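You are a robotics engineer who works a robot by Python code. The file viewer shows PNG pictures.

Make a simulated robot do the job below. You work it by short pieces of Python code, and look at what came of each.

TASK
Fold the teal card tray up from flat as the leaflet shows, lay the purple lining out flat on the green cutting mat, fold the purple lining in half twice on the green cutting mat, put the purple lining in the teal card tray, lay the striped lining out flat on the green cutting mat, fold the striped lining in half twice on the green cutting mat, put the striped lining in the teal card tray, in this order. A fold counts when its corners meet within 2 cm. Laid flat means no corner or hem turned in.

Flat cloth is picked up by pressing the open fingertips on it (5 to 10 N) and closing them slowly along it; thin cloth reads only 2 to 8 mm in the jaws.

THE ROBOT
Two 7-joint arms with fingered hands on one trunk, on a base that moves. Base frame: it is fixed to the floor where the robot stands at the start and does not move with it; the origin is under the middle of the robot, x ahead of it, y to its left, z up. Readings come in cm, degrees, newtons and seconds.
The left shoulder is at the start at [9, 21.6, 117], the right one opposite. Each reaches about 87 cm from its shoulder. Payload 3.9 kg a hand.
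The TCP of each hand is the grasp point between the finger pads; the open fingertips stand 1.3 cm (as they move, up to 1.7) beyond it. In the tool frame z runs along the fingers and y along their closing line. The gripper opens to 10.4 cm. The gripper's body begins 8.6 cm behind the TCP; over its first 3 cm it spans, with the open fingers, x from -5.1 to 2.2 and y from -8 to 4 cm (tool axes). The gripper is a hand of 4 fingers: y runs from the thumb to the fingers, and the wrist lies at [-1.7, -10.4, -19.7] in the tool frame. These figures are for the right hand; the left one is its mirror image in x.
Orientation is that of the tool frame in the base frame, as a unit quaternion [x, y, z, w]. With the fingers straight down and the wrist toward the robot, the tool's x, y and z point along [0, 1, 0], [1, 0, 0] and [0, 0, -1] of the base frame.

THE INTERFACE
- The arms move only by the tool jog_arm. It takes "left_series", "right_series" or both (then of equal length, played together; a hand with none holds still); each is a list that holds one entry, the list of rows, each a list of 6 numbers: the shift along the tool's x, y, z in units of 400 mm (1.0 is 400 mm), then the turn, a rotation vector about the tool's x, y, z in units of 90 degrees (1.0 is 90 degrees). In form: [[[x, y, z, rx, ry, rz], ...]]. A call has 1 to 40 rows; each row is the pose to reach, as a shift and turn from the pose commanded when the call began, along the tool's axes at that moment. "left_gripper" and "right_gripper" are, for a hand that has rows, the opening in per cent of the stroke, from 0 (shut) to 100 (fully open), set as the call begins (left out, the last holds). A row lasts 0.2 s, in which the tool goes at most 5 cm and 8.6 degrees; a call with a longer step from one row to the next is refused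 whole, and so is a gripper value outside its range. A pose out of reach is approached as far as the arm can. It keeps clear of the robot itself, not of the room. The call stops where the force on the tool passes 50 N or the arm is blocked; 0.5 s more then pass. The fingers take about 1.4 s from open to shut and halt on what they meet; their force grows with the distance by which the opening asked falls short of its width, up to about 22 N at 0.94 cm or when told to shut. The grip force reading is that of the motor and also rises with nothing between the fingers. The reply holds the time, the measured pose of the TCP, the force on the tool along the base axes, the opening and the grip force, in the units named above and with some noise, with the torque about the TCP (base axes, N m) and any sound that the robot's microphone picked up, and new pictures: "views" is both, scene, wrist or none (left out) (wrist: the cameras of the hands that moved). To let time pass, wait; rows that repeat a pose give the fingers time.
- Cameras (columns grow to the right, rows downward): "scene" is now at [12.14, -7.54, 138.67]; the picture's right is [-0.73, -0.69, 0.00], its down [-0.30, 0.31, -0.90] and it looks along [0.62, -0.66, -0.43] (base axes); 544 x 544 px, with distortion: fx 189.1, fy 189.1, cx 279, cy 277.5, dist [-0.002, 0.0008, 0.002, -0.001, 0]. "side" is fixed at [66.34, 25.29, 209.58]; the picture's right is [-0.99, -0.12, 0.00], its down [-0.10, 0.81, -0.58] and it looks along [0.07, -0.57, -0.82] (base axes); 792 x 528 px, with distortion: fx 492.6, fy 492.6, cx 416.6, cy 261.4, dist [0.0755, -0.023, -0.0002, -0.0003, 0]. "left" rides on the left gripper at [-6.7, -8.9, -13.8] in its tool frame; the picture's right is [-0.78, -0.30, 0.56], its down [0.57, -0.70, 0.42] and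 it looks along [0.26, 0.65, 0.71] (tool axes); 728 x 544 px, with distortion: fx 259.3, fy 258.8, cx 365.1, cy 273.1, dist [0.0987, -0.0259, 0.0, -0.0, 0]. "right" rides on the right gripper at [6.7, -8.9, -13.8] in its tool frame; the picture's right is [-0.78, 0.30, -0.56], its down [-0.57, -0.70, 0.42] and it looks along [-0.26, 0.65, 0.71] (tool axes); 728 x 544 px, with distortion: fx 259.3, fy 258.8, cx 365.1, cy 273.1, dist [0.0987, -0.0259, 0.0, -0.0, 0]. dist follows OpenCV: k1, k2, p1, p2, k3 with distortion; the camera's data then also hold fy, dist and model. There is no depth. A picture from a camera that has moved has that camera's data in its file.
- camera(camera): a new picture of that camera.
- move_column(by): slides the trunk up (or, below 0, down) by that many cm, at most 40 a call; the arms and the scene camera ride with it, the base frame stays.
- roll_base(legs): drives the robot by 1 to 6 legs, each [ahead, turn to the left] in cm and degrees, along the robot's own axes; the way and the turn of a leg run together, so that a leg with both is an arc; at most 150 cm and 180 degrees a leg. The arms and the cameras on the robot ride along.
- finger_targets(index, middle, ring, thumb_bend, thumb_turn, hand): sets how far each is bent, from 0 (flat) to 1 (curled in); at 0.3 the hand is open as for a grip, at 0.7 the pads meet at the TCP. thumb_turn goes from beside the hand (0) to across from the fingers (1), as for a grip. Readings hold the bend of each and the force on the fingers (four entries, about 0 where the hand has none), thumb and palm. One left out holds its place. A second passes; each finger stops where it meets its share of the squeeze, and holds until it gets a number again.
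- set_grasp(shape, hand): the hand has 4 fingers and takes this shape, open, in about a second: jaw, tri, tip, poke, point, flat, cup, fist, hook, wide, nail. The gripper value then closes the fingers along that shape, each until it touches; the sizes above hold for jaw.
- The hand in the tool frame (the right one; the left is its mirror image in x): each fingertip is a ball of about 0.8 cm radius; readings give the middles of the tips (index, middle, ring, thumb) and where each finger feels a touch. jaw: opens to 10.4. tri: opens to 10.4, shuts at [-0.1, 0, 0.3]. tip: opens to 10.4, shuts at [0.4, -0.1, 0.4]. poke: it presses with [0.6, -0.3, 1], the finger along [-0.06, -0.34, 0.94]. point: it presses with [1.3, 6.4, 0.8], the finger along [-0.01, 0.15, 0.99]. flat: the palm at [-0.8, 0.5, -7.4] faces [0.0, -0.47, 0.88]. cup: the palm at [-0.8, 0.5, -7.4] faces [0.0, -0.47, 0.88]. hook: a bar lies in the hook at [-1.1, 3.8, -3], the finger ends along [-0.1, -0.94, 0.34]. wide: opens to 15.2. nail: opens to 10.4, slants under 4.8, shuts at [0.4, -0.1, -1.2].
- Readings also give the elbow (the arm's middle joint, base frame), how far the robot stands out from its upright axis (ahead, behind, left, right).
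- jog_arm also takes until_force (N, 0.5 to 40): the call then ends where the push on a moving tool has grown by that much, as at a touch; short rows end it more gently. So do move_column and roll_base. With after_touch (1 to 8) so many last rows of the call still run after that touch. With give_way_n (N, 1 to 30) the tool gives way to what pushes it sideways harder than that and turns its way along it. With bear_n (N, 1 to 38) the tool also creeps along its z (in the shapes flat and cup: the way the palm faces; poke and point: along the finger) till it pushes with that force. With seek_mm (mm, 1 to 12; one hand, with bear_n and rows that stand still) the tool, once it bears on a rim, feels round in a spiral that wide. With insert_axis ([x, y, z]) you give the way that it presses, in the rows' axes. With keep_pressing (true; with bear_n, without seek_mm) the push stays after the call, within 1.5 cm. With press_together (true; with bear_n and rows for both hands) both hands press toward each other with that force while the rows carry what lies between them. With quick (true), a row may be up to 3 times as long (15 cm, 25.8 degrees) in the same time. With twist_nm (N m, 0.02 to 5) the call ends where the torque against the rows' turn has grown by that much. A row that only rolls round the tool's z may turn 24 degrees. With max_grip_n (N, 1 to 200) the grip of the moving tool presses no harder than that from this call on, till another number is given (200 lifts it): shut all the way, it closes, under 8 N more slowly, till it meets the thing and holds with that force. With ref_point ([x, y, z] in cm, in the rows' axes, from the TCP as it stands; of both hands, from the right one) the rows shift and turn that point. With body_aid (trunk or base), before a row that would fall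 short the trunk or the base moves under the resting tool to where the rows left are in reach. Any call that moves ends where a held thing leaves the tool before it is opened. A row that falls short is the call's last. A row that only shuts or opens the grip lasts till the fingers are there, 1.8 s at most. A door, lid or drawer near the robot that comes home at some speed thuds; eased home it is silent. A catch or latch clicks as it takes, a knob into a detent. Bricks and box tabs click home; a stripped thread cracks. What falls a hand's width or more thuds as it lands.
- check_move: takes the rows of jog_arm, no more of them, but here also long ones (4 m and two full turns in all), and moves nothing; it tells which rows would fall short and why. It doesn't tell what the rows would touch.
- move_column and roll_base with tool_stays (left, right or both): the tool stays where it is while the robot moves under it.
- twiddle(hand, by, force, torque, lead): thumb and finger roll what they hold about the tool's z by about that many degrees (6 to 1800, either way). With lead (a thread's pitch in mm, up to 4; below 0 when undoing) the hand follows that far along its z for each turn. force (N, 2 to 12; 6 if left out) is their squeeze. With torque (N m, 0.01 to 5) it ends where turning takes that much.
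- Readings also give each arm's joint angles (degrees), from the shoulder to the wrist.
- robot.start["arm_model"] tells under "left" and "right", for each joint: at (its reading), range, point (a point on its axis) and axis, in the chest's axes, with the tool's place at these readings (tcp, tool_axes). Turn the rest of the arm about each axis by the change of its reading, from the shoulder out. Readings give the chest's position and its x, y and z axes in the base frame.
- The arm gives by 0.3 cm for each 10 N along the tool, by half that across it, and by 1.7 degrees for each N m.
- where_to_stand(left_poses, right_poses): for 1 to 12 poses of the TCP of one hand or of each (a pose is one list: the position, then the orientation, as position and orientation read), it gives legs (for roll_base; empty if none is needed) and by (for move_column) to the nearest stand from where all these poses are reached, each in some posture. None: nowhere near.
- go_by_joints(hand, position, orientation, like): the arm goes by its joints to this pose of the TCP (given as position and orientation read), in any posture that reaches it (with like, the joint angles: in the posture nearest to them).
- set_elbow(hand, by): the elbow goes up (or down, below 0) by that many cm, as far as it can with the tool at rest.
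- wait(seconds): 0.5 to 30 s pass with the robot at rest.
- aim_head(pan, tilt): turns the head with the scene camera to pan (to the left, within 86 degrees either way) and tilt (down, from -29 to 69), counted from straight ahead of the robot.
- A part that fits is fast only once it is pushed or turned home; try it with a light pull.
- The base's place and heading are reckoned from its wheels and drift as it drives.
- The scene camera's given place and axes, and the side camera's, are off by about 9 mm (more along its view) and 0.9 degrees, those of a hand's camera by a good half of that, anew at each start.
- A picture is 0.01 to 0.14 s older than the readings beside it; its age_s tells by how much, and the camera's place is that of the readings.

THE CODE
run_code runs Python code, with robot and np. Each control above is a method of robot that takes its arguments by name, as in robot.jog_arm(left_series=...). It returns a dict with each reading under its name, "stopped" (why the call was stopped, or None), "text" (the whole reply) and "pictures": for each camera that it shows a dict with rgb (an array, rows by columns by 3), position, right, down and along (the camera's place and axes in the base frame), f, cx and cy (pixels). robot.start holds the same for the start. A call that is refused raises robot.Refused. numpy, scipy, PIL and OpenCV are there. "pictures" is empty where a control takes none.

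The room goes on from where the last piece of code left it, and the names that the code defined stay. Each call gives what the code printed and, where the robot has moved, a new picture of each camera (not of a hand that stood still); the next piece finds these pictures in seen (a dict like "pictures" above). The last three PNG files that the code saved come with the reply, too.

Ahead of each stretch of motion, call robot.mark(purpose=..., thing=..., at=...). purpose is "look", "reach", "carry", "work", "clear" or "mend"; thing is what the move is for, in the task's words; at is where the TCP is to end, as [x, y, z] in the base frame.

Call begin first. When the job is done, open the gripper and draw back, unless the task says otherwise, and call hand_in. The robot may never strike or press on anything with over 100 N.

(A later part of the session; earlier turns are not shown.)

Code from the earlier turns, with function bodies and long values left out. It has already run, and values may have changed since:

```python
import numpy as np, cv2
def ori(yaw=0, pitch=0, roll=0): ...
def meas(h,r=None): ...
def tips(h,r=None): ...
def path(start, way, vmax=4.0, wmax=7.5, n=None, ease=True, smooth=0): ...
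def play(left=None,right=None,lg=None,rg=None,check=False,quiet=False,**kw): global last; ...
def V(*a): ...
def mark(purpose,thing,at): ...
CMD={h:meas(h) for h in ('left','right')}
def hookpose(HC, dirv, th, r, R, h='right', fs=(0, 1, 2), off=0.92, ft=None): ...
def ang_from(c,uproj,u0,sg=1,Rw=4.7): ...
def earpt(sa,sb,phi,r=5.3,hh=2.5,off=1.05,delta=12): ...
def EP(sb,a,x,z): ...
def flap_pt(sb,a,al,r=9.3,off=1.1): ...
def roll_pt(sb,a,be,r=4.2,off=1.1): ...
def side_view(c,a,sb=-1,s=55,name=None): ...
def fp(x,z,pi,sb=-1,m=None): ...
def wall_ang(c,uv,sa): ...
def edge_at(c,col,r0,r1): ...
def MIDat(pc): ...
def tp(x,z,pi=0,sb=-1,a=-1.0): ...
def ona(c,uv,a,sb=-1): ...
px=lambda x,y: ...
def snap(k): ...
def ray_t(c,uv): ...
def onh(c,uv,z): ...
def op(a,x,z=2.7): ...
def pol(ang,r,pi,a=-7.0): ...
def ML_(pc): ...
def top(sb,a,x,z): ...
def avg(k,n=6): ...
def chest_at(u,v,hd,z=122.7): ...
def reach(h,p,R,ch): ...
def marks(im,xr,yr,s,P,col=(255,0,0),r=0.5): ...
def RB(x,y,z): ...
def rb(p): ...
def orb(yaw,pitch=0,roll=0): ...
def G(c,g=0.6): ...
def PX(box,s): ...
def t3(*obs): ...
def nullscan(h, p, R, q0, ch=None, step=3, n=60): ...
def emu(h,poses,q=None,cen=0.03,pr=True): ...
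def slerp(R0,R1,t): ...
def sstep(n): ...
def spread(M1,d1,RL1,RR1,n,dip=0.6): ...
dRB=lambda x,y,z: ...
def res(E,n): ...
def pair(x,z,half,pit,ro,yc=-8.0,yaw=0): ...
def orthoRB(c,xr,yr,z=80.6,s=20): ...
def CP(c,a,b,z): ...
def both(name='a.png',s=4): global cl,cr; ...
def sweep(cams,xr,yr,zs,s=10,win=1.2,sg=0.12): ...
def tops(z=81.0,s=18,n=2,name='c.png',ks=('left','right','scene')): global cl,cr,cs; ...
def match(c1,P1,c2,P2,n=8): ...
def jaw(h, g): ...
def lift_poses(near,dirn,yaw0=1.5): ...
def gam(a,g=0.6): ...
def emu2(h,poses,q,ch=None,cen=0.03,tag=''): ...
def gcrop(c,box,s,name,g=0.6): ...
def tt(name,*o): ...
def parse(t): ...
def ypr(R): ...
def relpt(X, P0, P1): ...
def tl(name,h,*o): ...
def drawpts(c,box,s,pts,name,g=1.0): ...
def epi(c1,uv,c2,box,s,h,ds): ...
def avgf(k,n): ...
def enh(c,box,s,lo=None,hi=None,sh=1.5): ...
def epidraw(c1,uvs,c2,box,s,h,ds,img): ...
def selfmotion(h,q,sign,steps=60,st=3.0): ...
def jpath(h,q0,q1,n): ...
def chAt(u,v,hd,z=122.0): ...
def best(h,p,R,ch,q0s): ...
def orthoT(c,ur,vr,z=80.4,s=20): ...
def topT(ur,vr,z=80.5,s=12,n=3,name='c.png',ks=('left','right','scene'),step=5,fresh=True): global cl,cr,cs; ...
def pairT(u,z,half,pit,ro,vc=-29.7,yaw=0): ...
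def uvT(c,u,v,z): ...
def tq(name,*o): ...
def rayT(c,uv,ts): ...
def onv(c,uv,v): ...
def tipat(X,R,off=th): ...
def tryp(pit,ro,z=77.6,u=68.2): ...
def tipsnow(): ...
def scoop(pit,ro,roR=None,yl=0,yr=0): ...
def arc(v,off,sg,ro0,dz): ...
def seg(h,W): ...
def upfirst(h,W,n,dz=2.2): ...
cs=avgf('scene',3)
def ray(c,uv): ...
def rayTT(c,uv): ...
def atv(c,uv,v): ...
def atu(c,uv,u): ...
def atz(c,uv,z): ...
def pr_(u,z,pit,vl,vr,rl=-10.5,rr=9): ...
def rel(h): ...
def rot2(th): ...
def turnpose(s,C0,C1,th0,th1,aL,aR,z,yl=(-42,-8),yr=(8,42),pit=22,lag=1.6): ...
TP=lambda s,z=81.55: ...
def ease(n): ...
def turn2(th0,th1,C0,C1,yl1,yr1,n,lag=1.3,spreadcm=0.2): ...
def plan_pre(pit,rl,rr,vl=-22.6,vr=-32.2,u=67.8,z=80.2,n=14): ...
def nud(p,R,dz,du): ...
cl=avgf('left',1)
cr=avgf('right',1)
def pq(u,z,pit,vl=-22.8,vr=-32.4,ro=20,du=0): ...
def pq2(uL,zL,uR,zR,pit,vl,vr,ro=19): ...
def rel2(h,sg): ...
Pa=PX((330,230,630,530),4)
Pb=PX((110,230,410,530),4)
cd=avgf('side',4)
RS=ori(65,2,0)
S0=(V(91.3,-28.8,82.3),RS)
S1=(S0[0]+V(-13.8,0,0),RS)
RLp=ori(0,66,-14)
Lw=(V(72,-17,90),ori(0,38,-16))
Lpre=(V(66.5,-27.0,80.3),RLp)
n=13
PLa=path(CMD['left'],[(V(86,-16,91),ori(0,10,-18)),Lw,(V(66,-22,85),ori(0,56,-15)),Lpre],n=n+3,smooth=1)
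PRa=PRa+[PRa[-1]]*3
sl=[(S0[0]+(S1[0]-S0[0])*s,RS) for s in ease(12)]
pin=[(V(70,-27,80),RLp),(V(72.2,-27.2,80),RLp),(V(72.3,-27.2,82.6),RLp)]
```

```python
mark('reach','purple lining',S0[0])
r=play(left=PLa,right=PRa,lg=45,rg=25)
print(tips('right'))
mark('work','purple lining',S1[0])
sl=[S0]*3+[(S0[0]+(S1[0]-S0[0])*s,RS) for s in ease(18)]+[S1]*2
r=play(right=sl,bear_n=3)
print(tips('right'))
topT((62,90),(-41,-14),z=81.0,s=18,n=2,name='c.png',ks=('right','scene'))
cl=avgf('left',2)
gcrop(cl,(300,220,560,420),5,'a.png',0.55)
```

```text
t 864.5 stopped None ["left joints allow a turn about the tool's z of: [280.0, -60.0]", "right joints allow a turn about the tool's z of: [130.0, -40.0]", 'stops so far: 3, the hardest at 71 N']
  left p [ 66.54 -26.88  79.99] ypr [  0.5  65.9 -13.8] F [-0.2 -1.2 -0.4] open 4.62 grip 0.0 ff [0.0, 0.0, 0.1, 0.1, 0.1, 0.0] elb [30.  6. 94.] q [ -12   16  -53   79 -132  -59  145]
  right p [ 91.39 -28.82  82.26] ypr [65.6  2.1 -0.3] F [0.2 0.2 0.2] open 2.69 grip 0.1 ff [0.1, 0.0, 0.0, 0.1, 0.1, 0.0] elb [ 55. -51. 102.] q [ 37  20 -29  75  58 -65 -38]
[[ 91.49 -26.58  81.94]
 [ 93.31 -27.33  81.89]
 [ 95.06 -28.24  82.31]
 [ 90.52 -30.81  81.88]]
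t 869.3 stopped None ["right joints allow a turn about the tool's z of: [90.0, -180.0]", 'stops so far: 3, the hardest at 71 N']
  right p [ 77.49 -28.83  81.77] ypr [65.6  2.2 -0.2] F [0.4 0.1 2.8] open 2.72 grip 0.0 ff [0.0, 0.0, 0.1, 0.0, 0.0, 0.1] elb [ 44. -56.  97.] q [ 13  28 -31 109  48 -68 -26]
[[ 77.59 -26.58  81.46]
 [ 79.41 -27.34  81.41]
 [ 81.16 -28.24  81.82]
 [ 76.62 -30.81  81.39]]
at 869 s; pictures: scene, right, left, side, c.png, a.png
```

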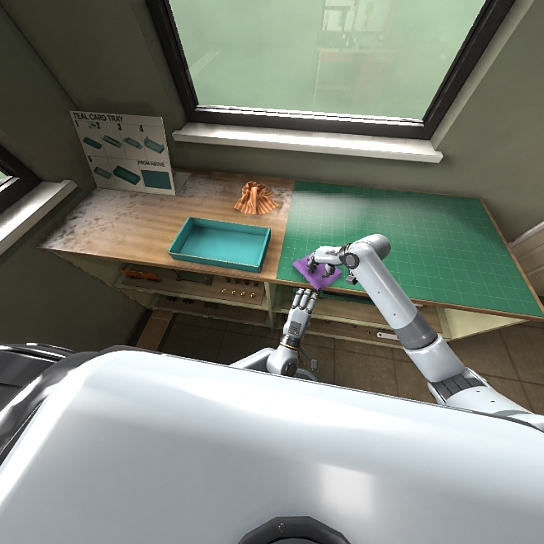

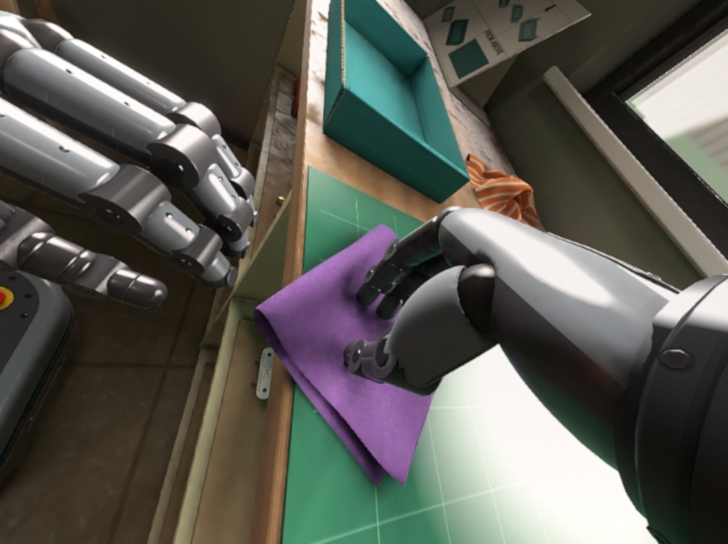

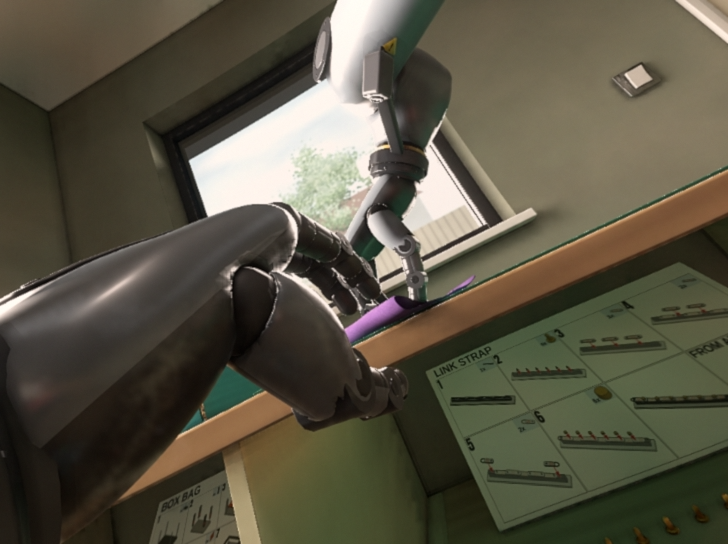

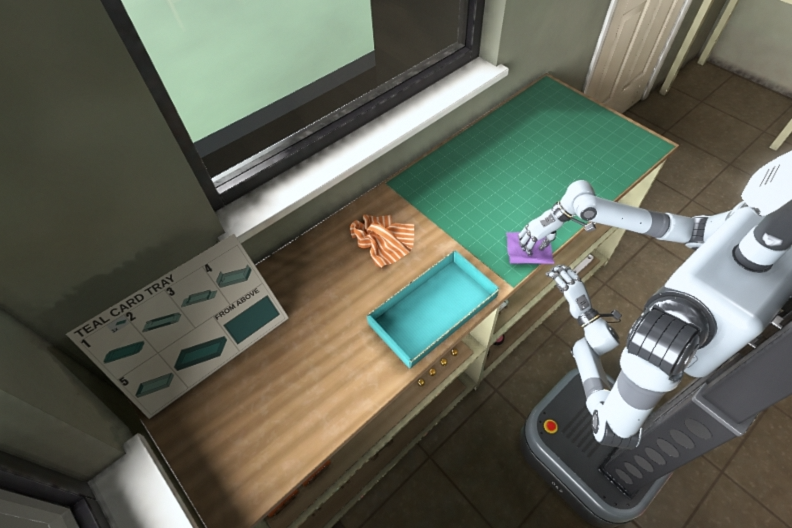

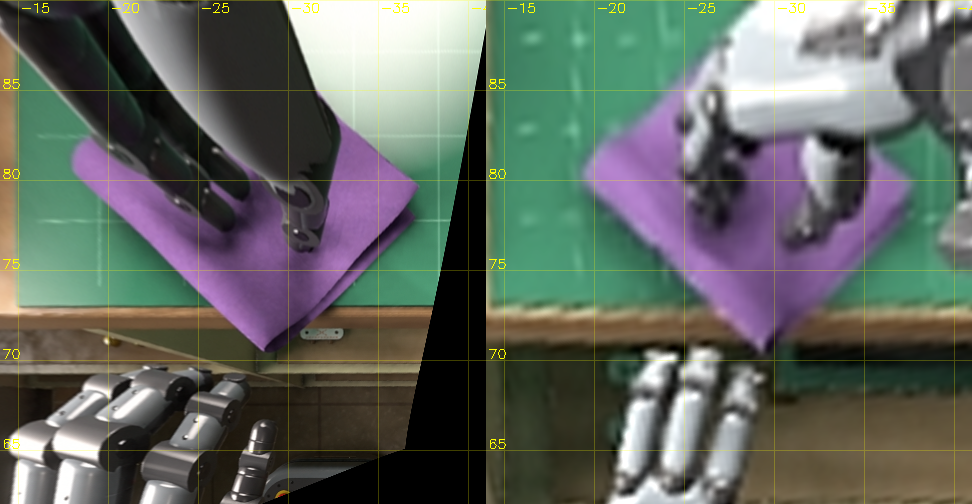

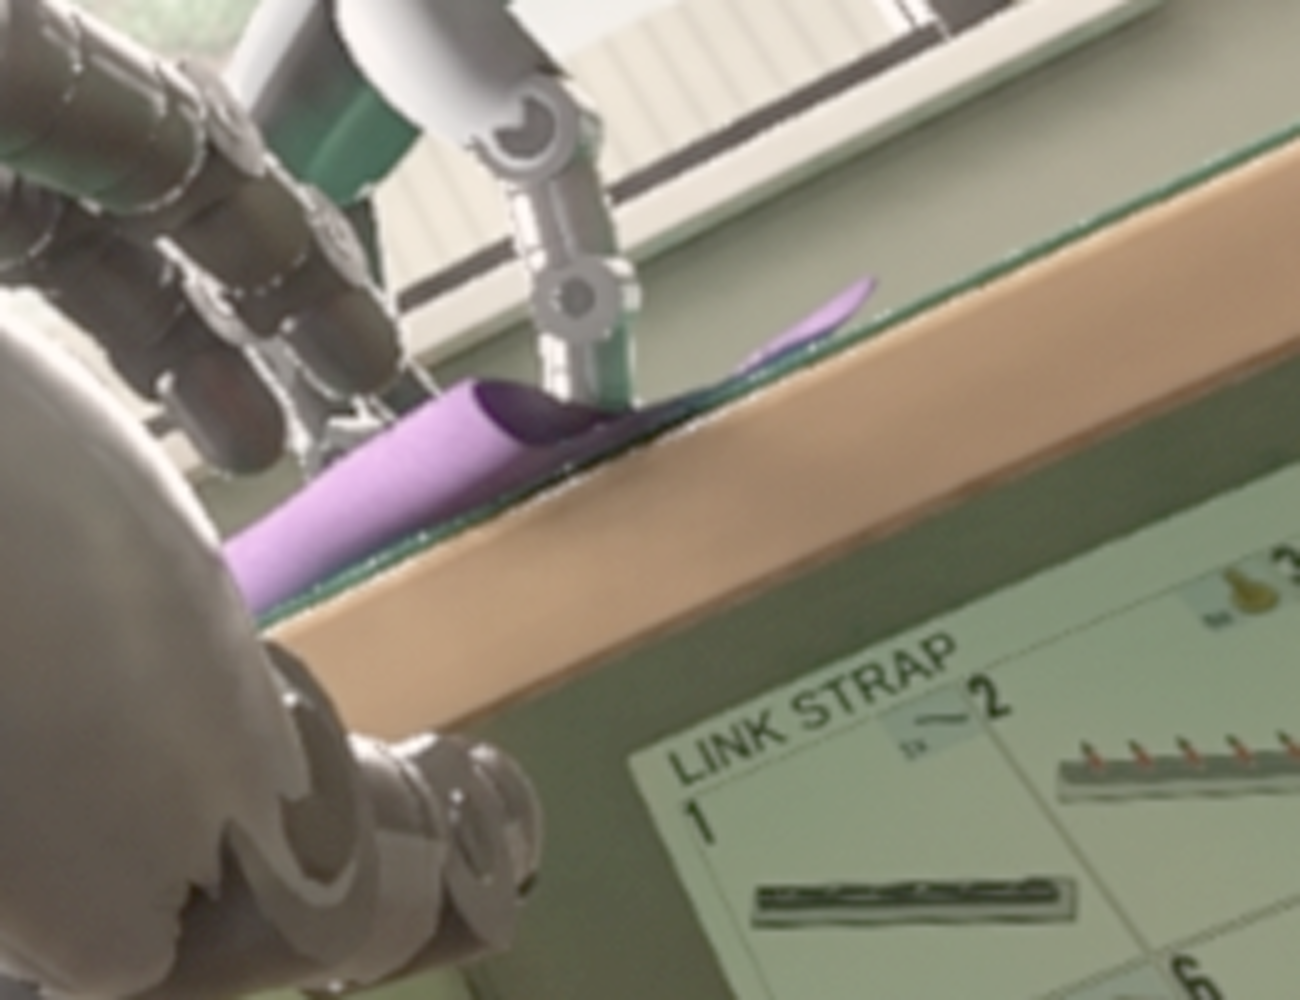

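```python
p0,R0=CMD['right']; pm,_=meas('right')
C0_=np.array([79.8,-28.6]); C1_=np.array([76.8,-27.5]); a=pm[:2]-C0_
rows_=[]
for s in ease(12):
    X=C0_+(C1_-C0_)*s**1.3+rot2(45.6*s)@a
    rows_.append((p0+V(*(X-pm[:2]),0),ori(65+45.6*s,2,0)))
PR=[(p0,R0)]*3+rows_+[rows_[-1]]
r=play(right=PR,check=True,quiet=True)
if 'every row' in r['text']:
    mark('work','purple lining',rows_[-1][0])
    r=play(right=PR,bear_n=6)
    print(tips('right'))
    topT((62,90),(-41,-14),z=81.0,s=18,n=2,name='c.png',ks=('right','scene'))
    cl=avgf('left',2)
    gcrop(cl,(300,220,560,420),5,'a.png',0.55)
```

```text
every row is in reach
right fingertips at the last pose, as now bent (base frame): [[38.7, -68.7, 81.3], [40.6, -69.3, 81.3], [42.4, -70.0, 81.7], [38.1, -73.0, 81.3]]
t 872.8 stopped None ["right joints allow a turn about the tool's z of: [140.0, -140.0]", 'stops so far: 3, the hardest at 71 N']
  right p [ 75.46 -29.22  81.85] ypr [110.5   1.5   0.1] F [0.2 1.3 5.9] open 2.59 grip 0.1 ff [0.0, 0.0, 0.1, 0.0, 0.1, 0.0] elb [ 50. -56. 101.] q [ 27  31 -35  97  77 -85 -67]
[[ 73.94 -27.56  81.52]
 [ 75.76 -26.81  81.45]
 [ 77.64 -26.22  81.86]
 [ 76.15 -31.4   81.59]]
at 873 s; pictures: scene, right, side, c.png, a.png
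```

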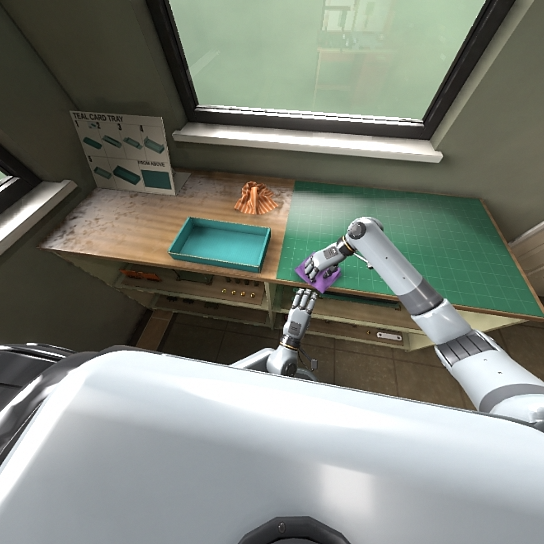

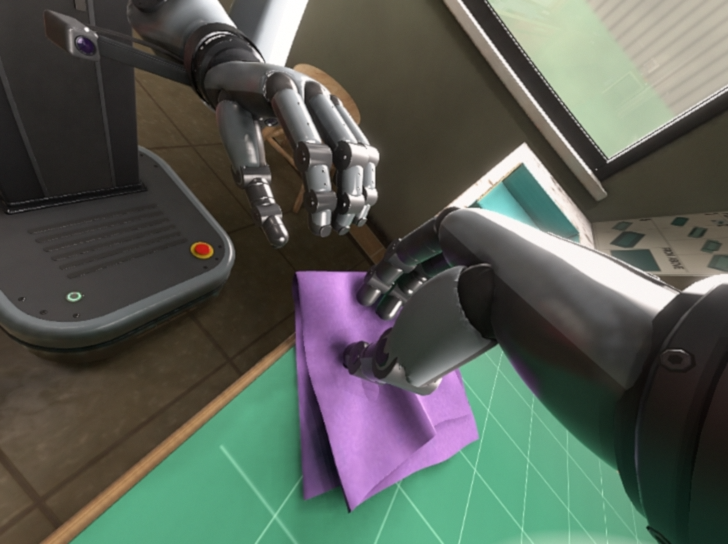

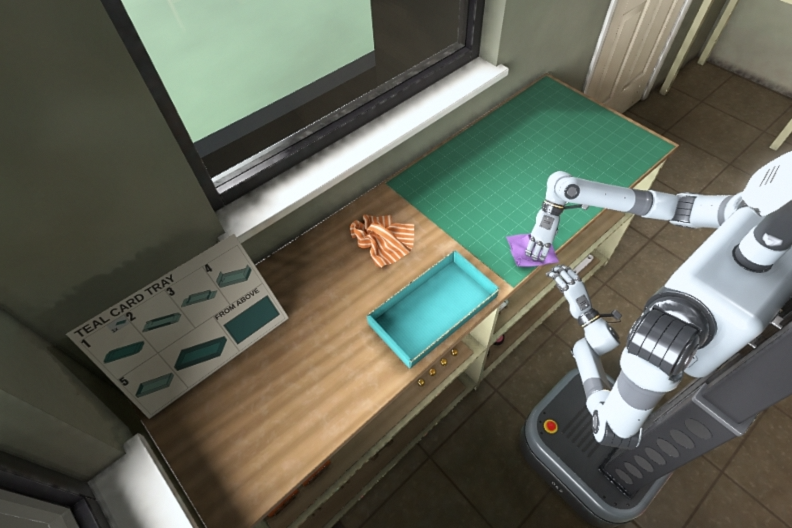

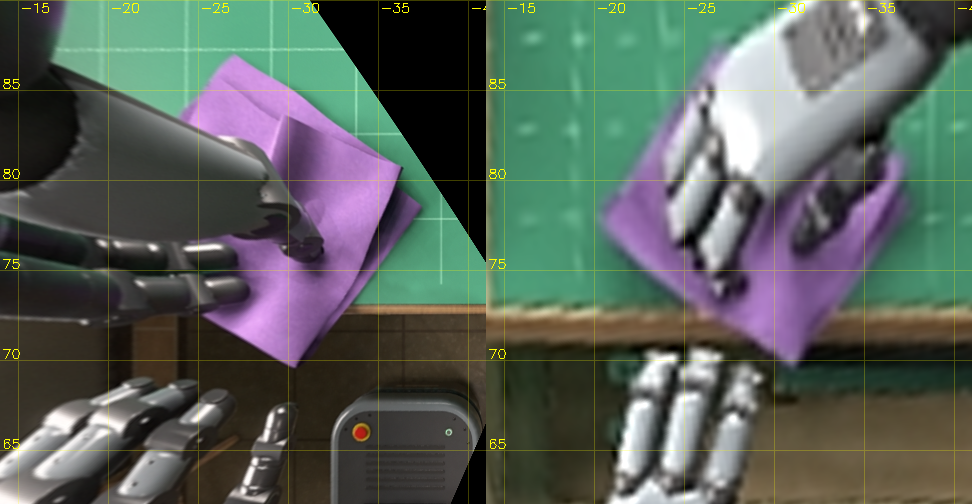

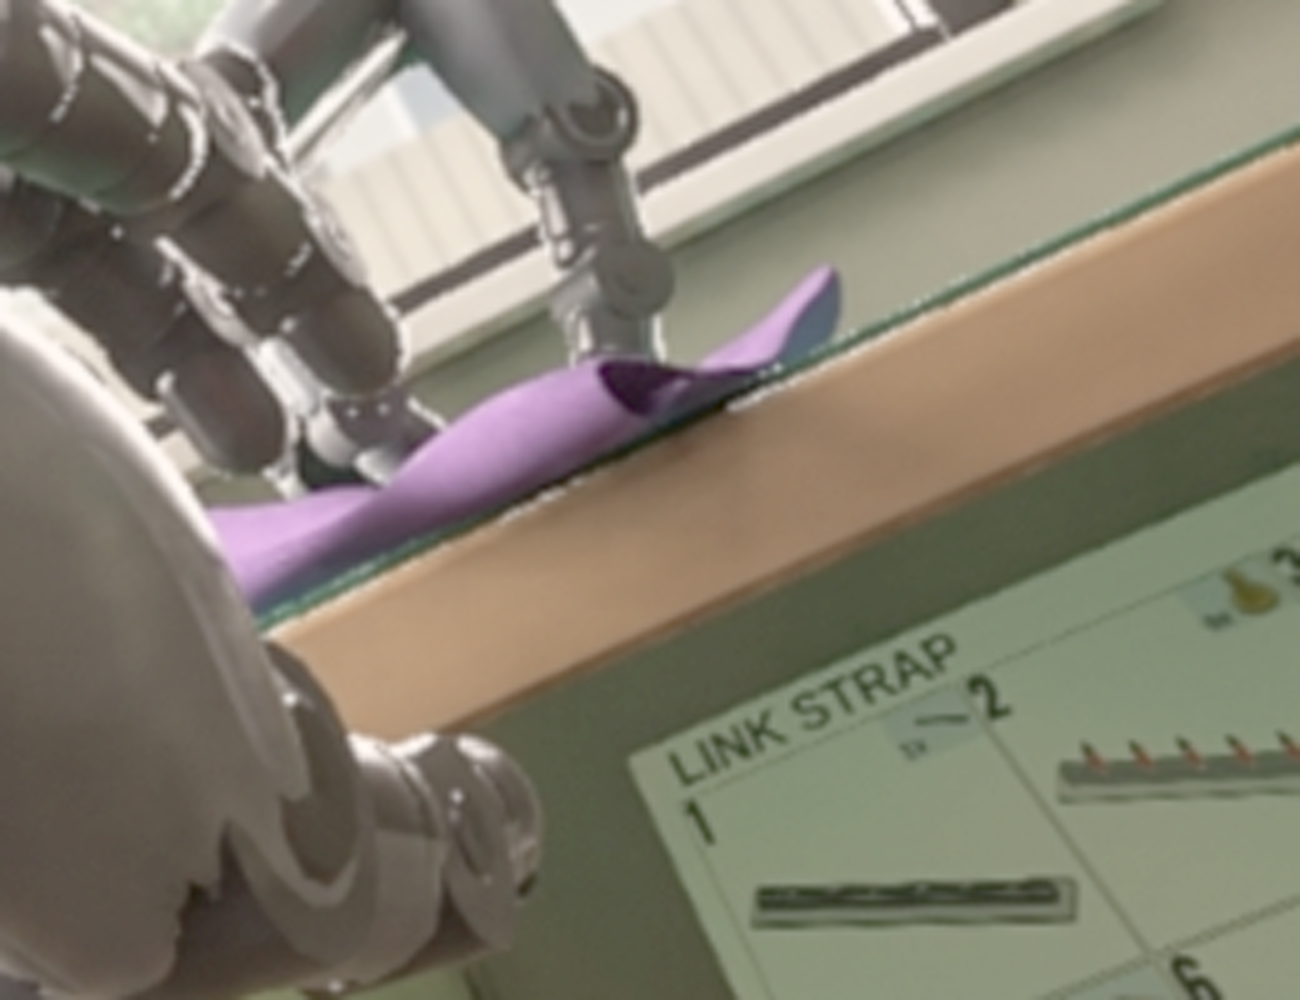

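```python
gcrop(cr,(270,250,520,530),4,'a.png',0.7)
cd=avgf('side',4); gcrop(cd,(490,215,570,285),13,'b.png',0.8)
```

```text
at 873 s; pictures: a.png, b.png
```

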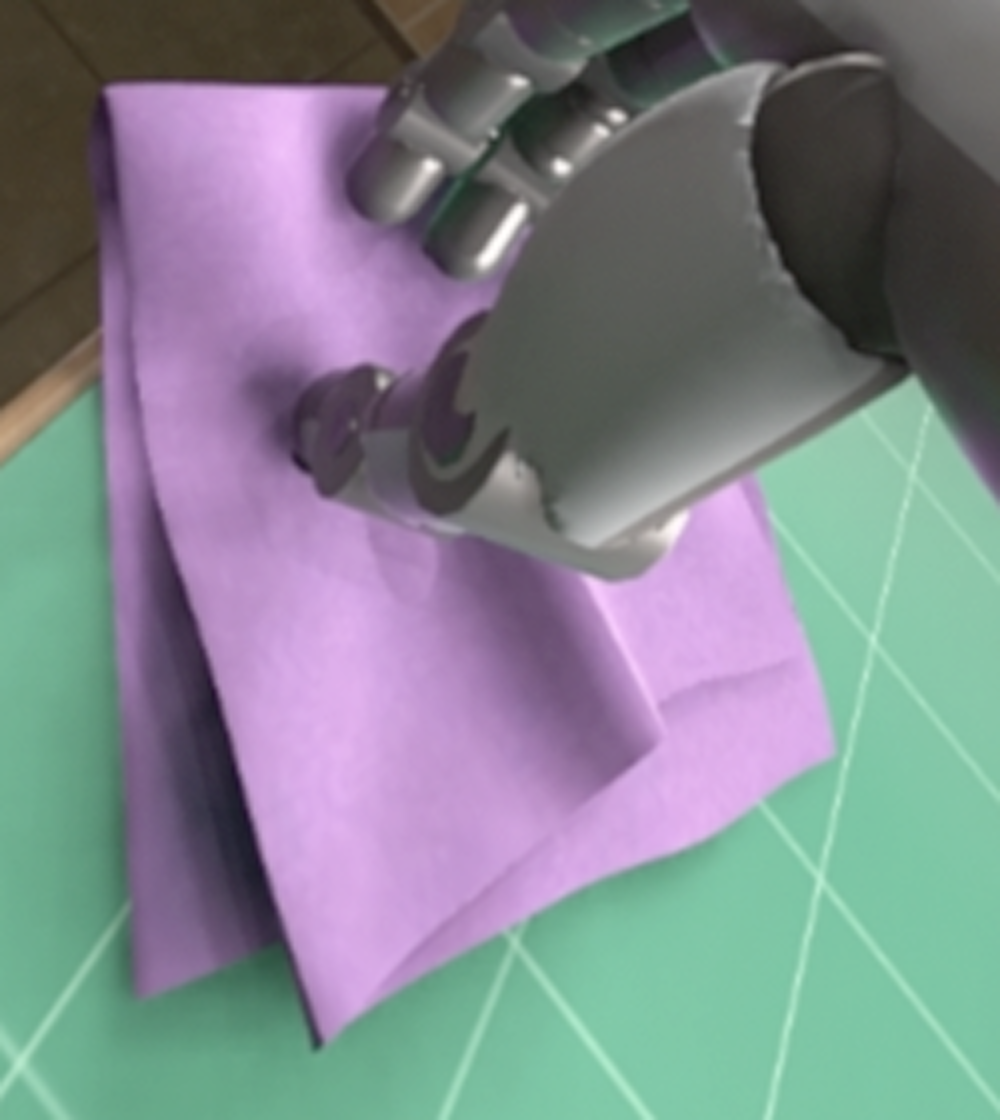

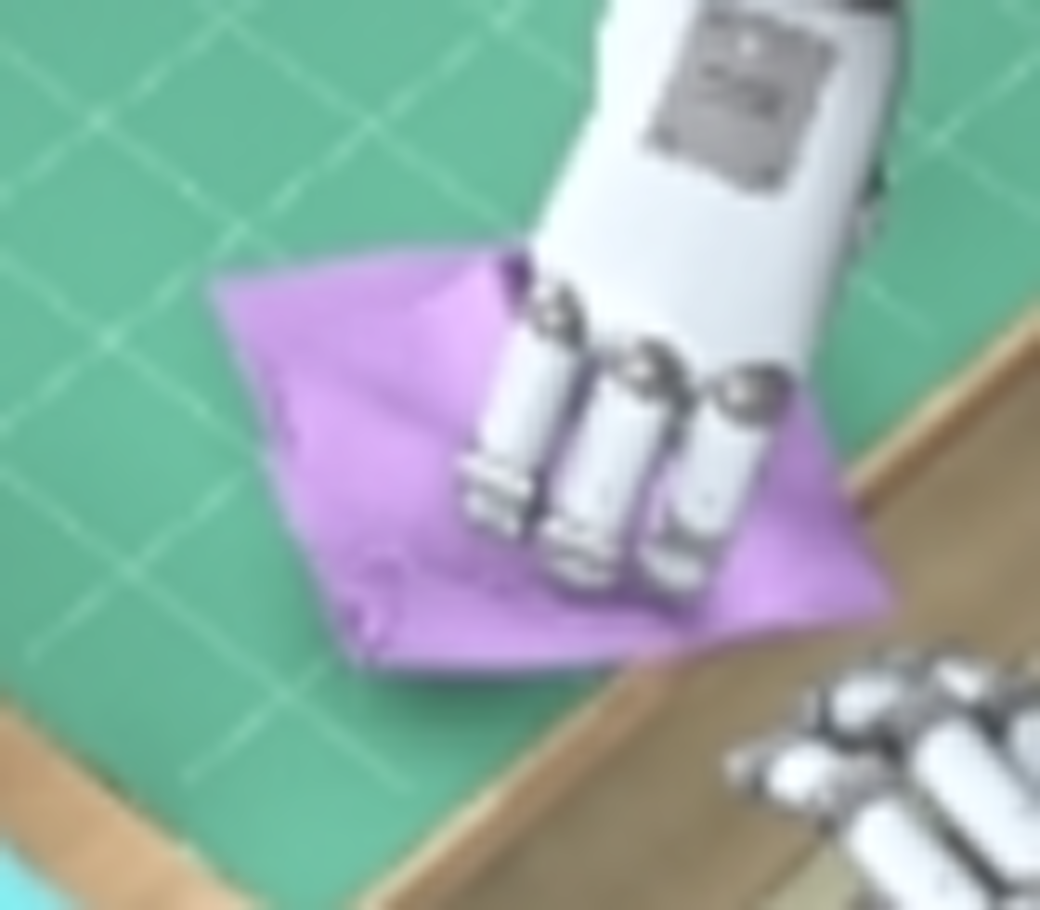

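```python
pc_,Rc_=CMD['right']; dzc=pc_-rows_[-1][0]
print(dzc)
back=[(p+dzc,R) for p,R in rows_[::-1][1:]]+[(p0+dzc,R0)]
mark('mend','purple lining',back[-1][0])
r=play(right=back[:8],bear_n=5)
print(tips('right'))
topT((62,90),(-41,-14),z=81.0,s=18,n=2,name='c.png',ks=('right','scene'))
gcrop(cr,(230,200,520,530),3,'a.png',0.7)
cd=avgf('side',3); gcrop(cd,(490,215,570,285),13,'b.png',0.8)
```

```text
[ 0.11  0.07 -0.01]
t 875.2 stopped None ["right joints allow a turn about the tool's z of: [110.0, -170.0]", 'stops so far: 3, the hardest at 71 N']
  right p [ 76.89 -29.19  81.86] ypr [79.1  2.4  0.4] F [ 0.  -1.3  4.4] open 2.72 grip 0.1 ff [0.1, 0.0, 0.1, 0.1, 0.0, 0.0] elb [ 46. -57.  99.] q [ 18  31 -31 106  61 -71 -39]
[[ 76.46 -26.98  81.56]
 [ 78.41 -27.29  81.49]
 [ 80.32 -27.76  81.89]
 [ 76.35 -31.4   81.57]]
at 875 s; pictures: scene, right, side, c.png, a.png, b.png
```

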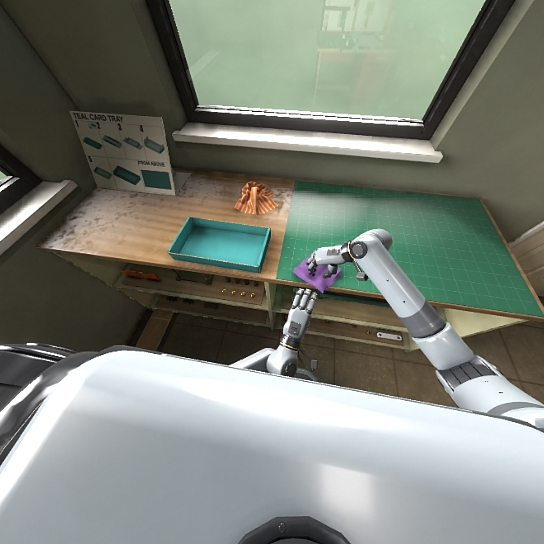

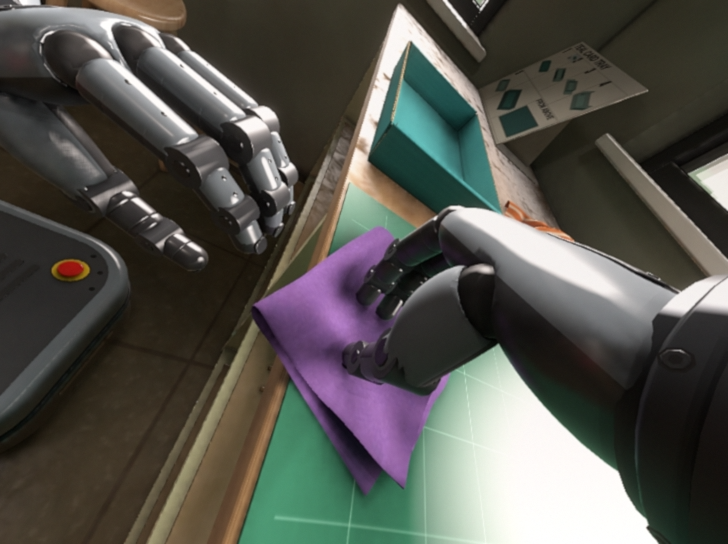

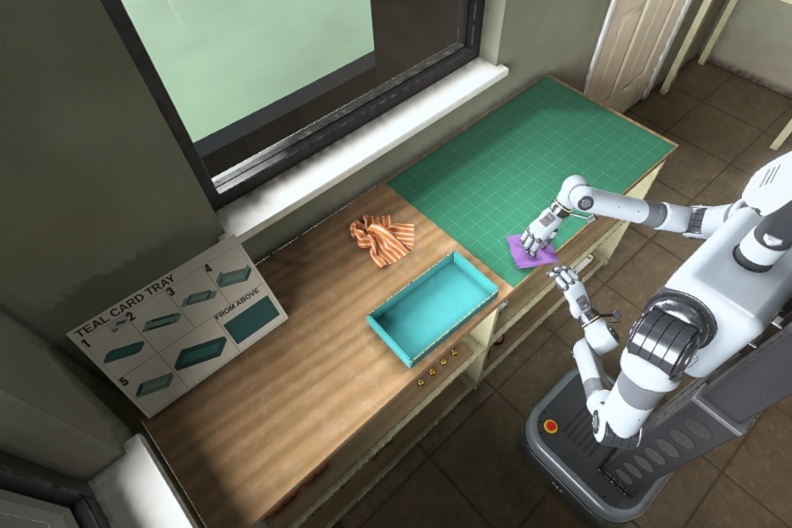

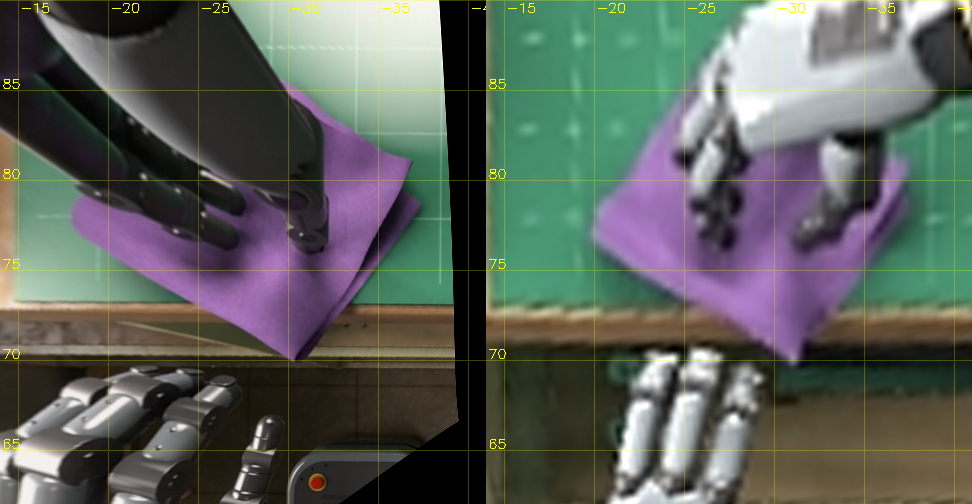

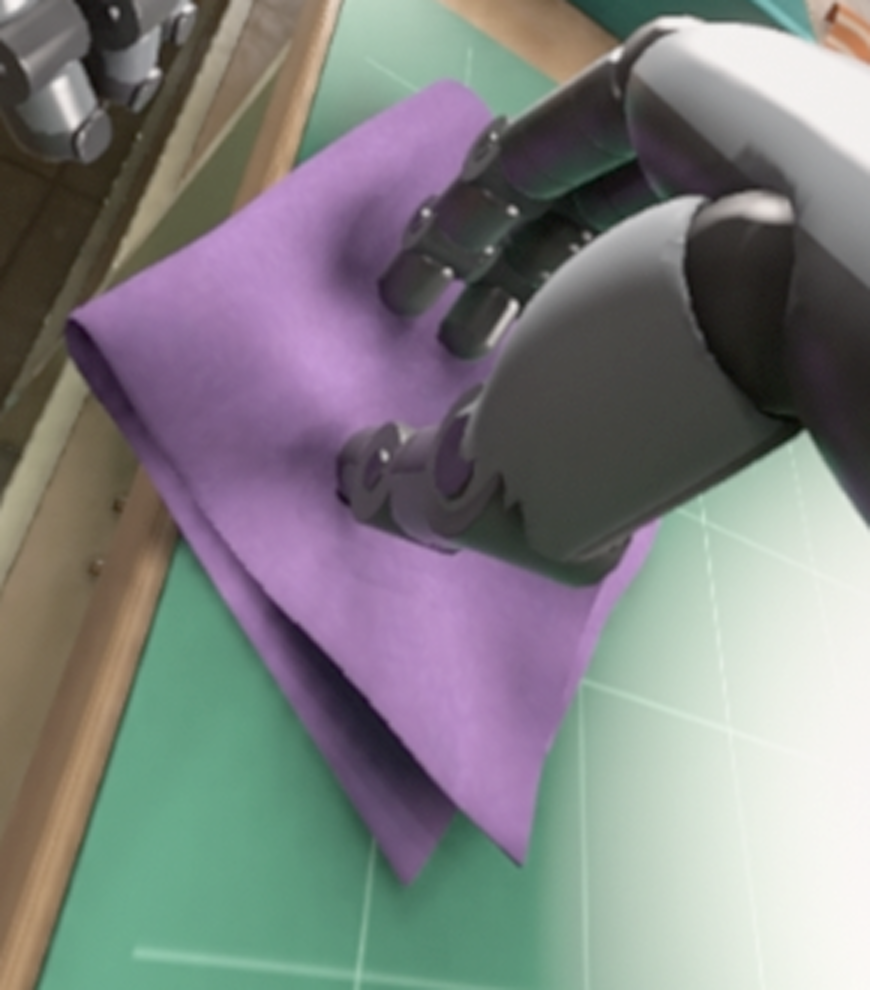

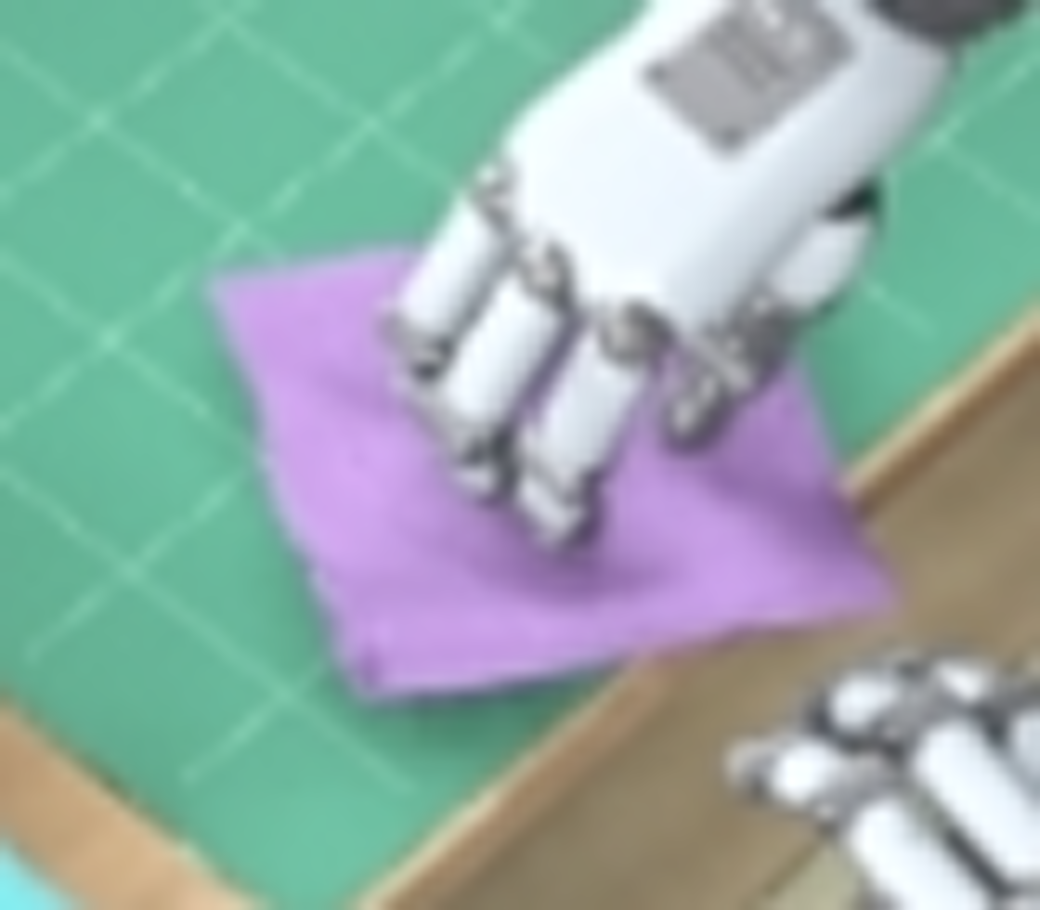

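```python
p0,R0=CMD['right']
T25=V(0,-2.2,0.38)
RT=ori(60,25,0)
E=tipat(V(81.6,-25.7,84.6),RT,T25)
mark('reach','purple lining',E[0]+V(0,0,-3))
PR=[(p0+V(0,0,1.2),R0),(p0+V(0,0,2.6),R0)]+path((p0+V(0,0,2.6),R0),[E],n=6)
r=play(right=PR)
topT((64,92),(-41,-14),z=81.0,s=18,n=2,name='c.png',ks=('right','scene'))
gcrop(cr,(200,230,500,544),3,'a.png',0.7)
cd=avgf('side',3); gcrop(cd,(490,215,570,285),13,'b.png',0.8)
```

```text
t 877.3 stopped None ["right joints allow a turn about the tool's z of: [50.0, -290.0]", 'stops so far: 3, the hardest at 71 N']
  right p [ 82.67 -24.09  85.67] ypr [60.1 25.1 -0.3] F [ 0.2 -0.7  0.3] open 2.61 grip 0.1 ff [0.0, 0.1, 0.0, 0.0, 0.1, 0.0] elb [ 43. -54.  96.] q [ 11  21 -25 106  56 -50 -35]
at 877 s; pictures: scene, right, side, c.png, a.png, b.png
```

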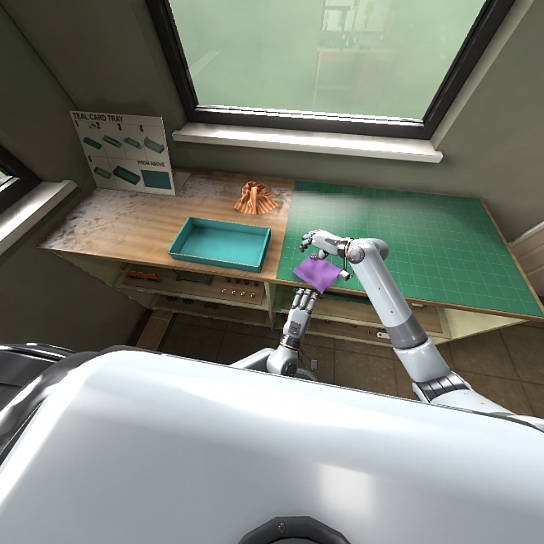

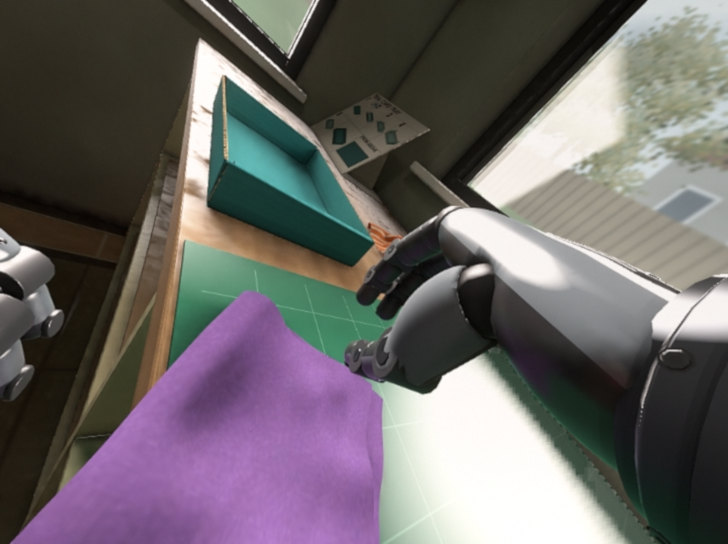

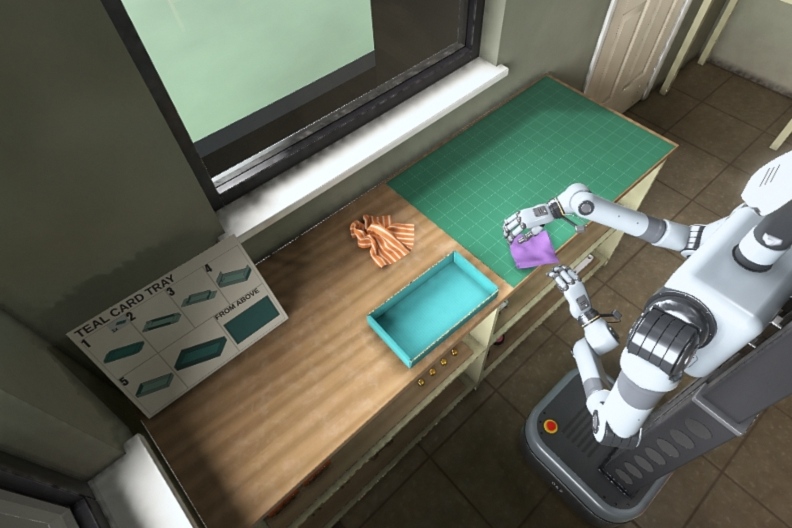

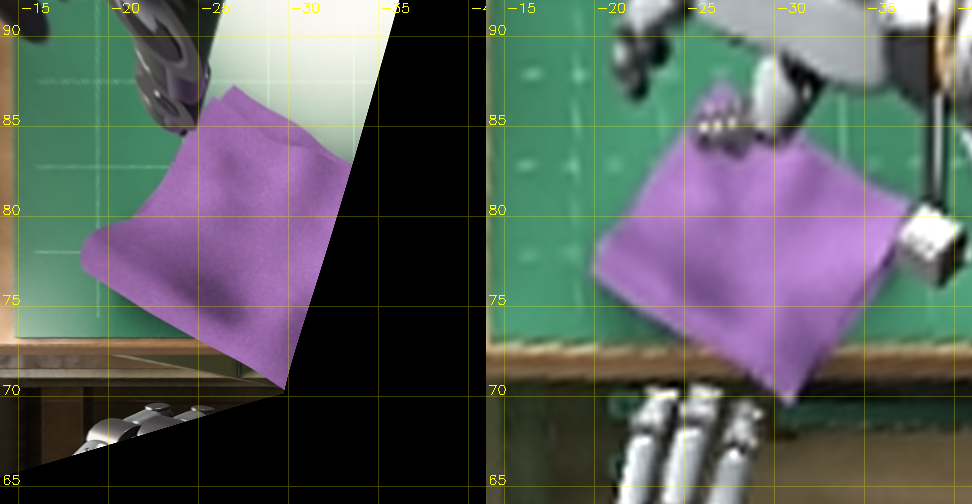

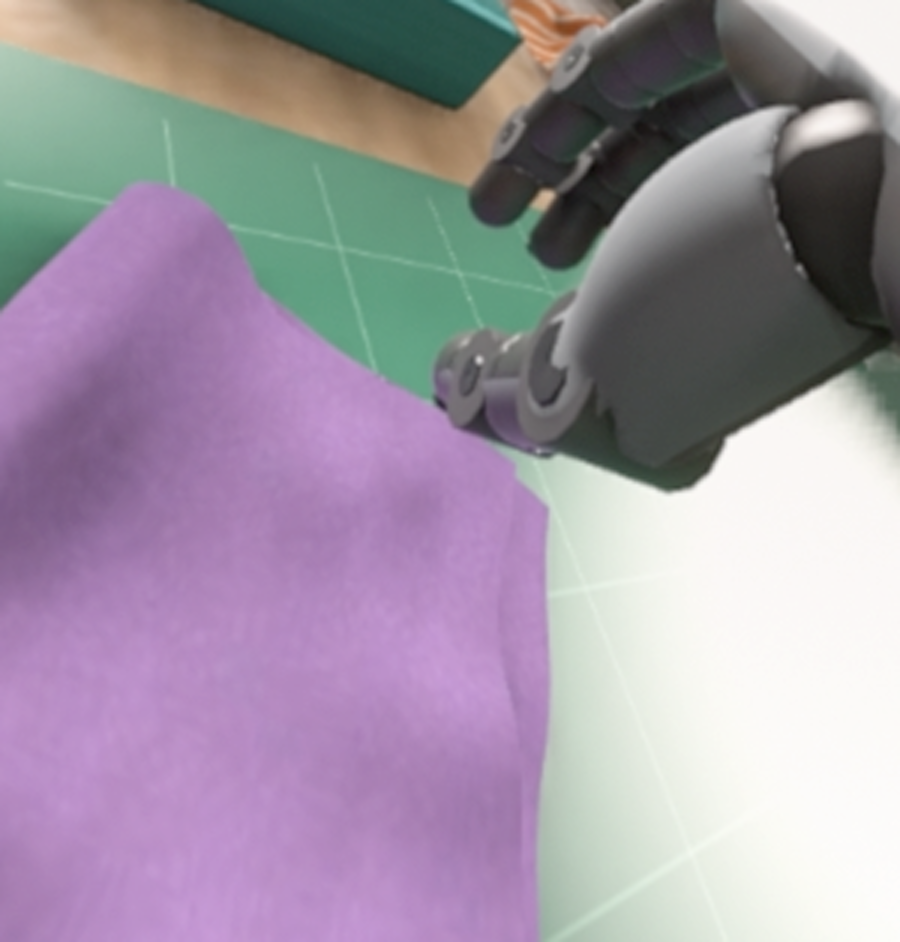

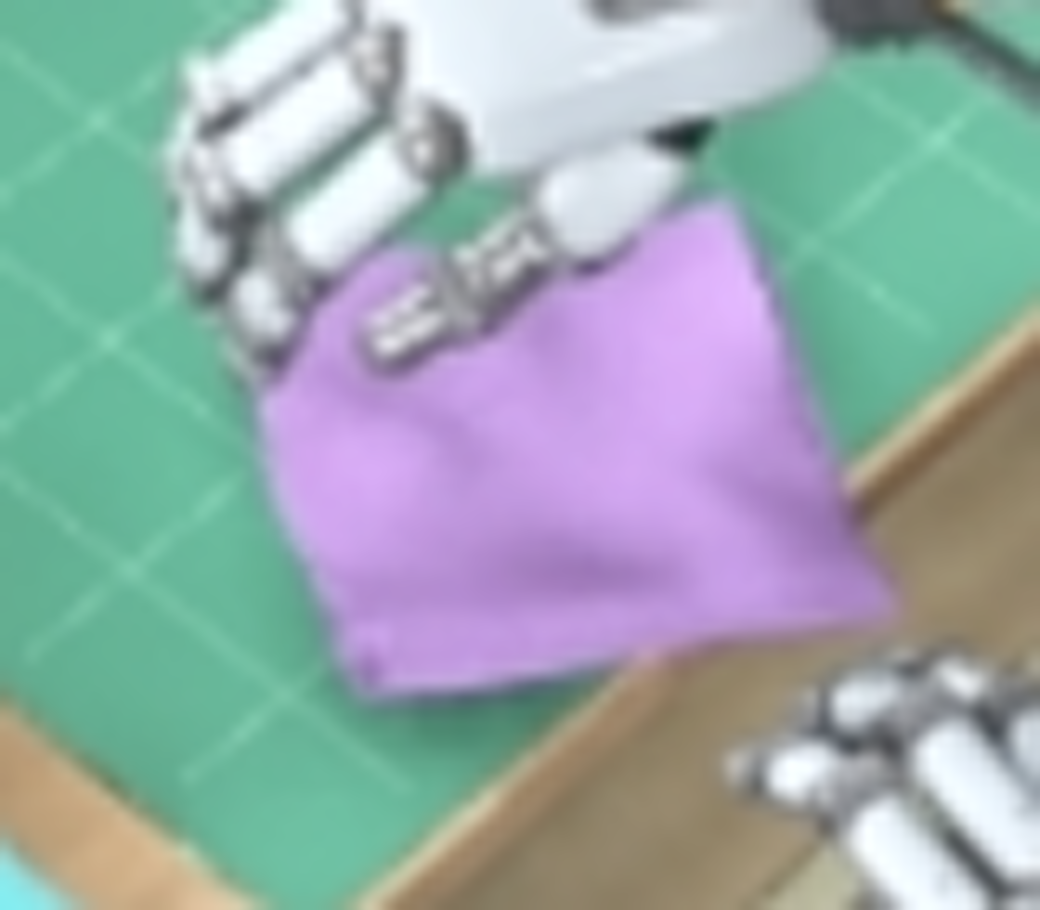

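```python
def simdrag(C,th,P0,pathpts,rho2=27.0):
    C=np.array(C,float); P=np.array(P0,float); a=rot2(-th)@(P-C)
    for Q in pathpts:
        for k in range(10):
            d=(np.array(Q)-P)/(10-k); r=rot2(th)@a
            w=(r[0]*d[1]-r[1]*d[0])/(rho2+r@r)
            th+=np.degrees(w); P=P+d; C=P-rot2(th)@a
    return C,th
P0=np.array([81.6,-25.7])
for end in ((77.2,-21.0),(77.0,-20.5),(77.2,-20),(77.3,-21.8)):
    mid=(P0+np.array(end))/2+np.array([1.0,1.0])
    pts=[(1-s)**2*P0+2*s*(1-s)*mid+s*s*np.array(end) for s in ease(10)]
    print(end,simdrag((78.5,-28.7),-33,P0,pts))
end=np.array([77.2,-21.3]); mid=(P0+end)/2+np.array([1.0,1.0])
pts=[(1-s)**2*P0+2*s*(1-s)*mid+s*s*end for s in ease(11)]
E0=tipat(V(P0[0],P0[1],81.85),RT,T25)
mark('work','purple lining',tipat(V(end[0],end[1],81.6),RT,T25)[0])
r=play(right=path(CMD['right'],[E0],n=4))
PR=[E0]*4+[tipat(V(p[0],p[1],81.85),RT,T25) for p in pts]
r=play(right=PR+[PR[-1]],bear_n=5)
print(tips('right'))
topT((64,92),(-41,-14),z=81.0,s=18,n=2,name='c.png',ks=('right','scene'))
cd=avgf('side',3); gcrop(cd,(490,215,570,285),13,'b.png',0.8)
cl=avgf('left',2); gcrop(cl,(300,220,560,420),4,'a.png',0.55)
```

```text
(77.2, -21.0) (array([ 76.32, -25.22]), np.float64(1.177998496353107))
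(77.0, -20.5) (array([ 76.27, -24.75]), np.float64(3.1813089420379335))
(77.2, -20) (array([ 76.49, -24.25]), np.float64(3.4199583764227253))
(77.3, -21.8) (array([ 76.24, -25.98]), np.float64(-1.2437187863719585))
t 878.3 stopped None ["right joints allow a turn about the tool's z of: [40.0, -290.0]", 'stops so far: 3, the hardest at 71 N']
  right p [ 82.63 -24.28  83.03] ypr [60.2 25.2 -0.3] F [ 0.  -0.4  0.1] open 2.61 grip 0.0 ff [0.0, 0.0, 0.0, 0.1, 0.0, 0.0] elb [ 42. -53.  96.] q [ 10  21 -26 103  58 -48 -38]
t 882.1 stopped None ["right joints allow a turn about the tool's z of: [30.0, -290.0]", 'stops so far: 3, the hardest at 71 N']
  right p [ 78.41 -19.51  82.7 ] ypr [60.2 25.2 -0.4] F [ 1.9 -0.2  5.5] open 2.67 grip 0.0 ff [0.0, 0.1, 0.1, 0.0, 0.0, 0.0] elb [ 39. -52.  94.] q [  5  17 -32 108  46 -46 -32]
[[ 78.7  -17.32  83.23]
 [ 80.45 -18.23  83.21]
 [ 82.03 -19.44  83.56]
 [ 77.49 -21.01  81.57]]
at 882 s; pictures: scene, right, side, c.png, b.png, a.png
```

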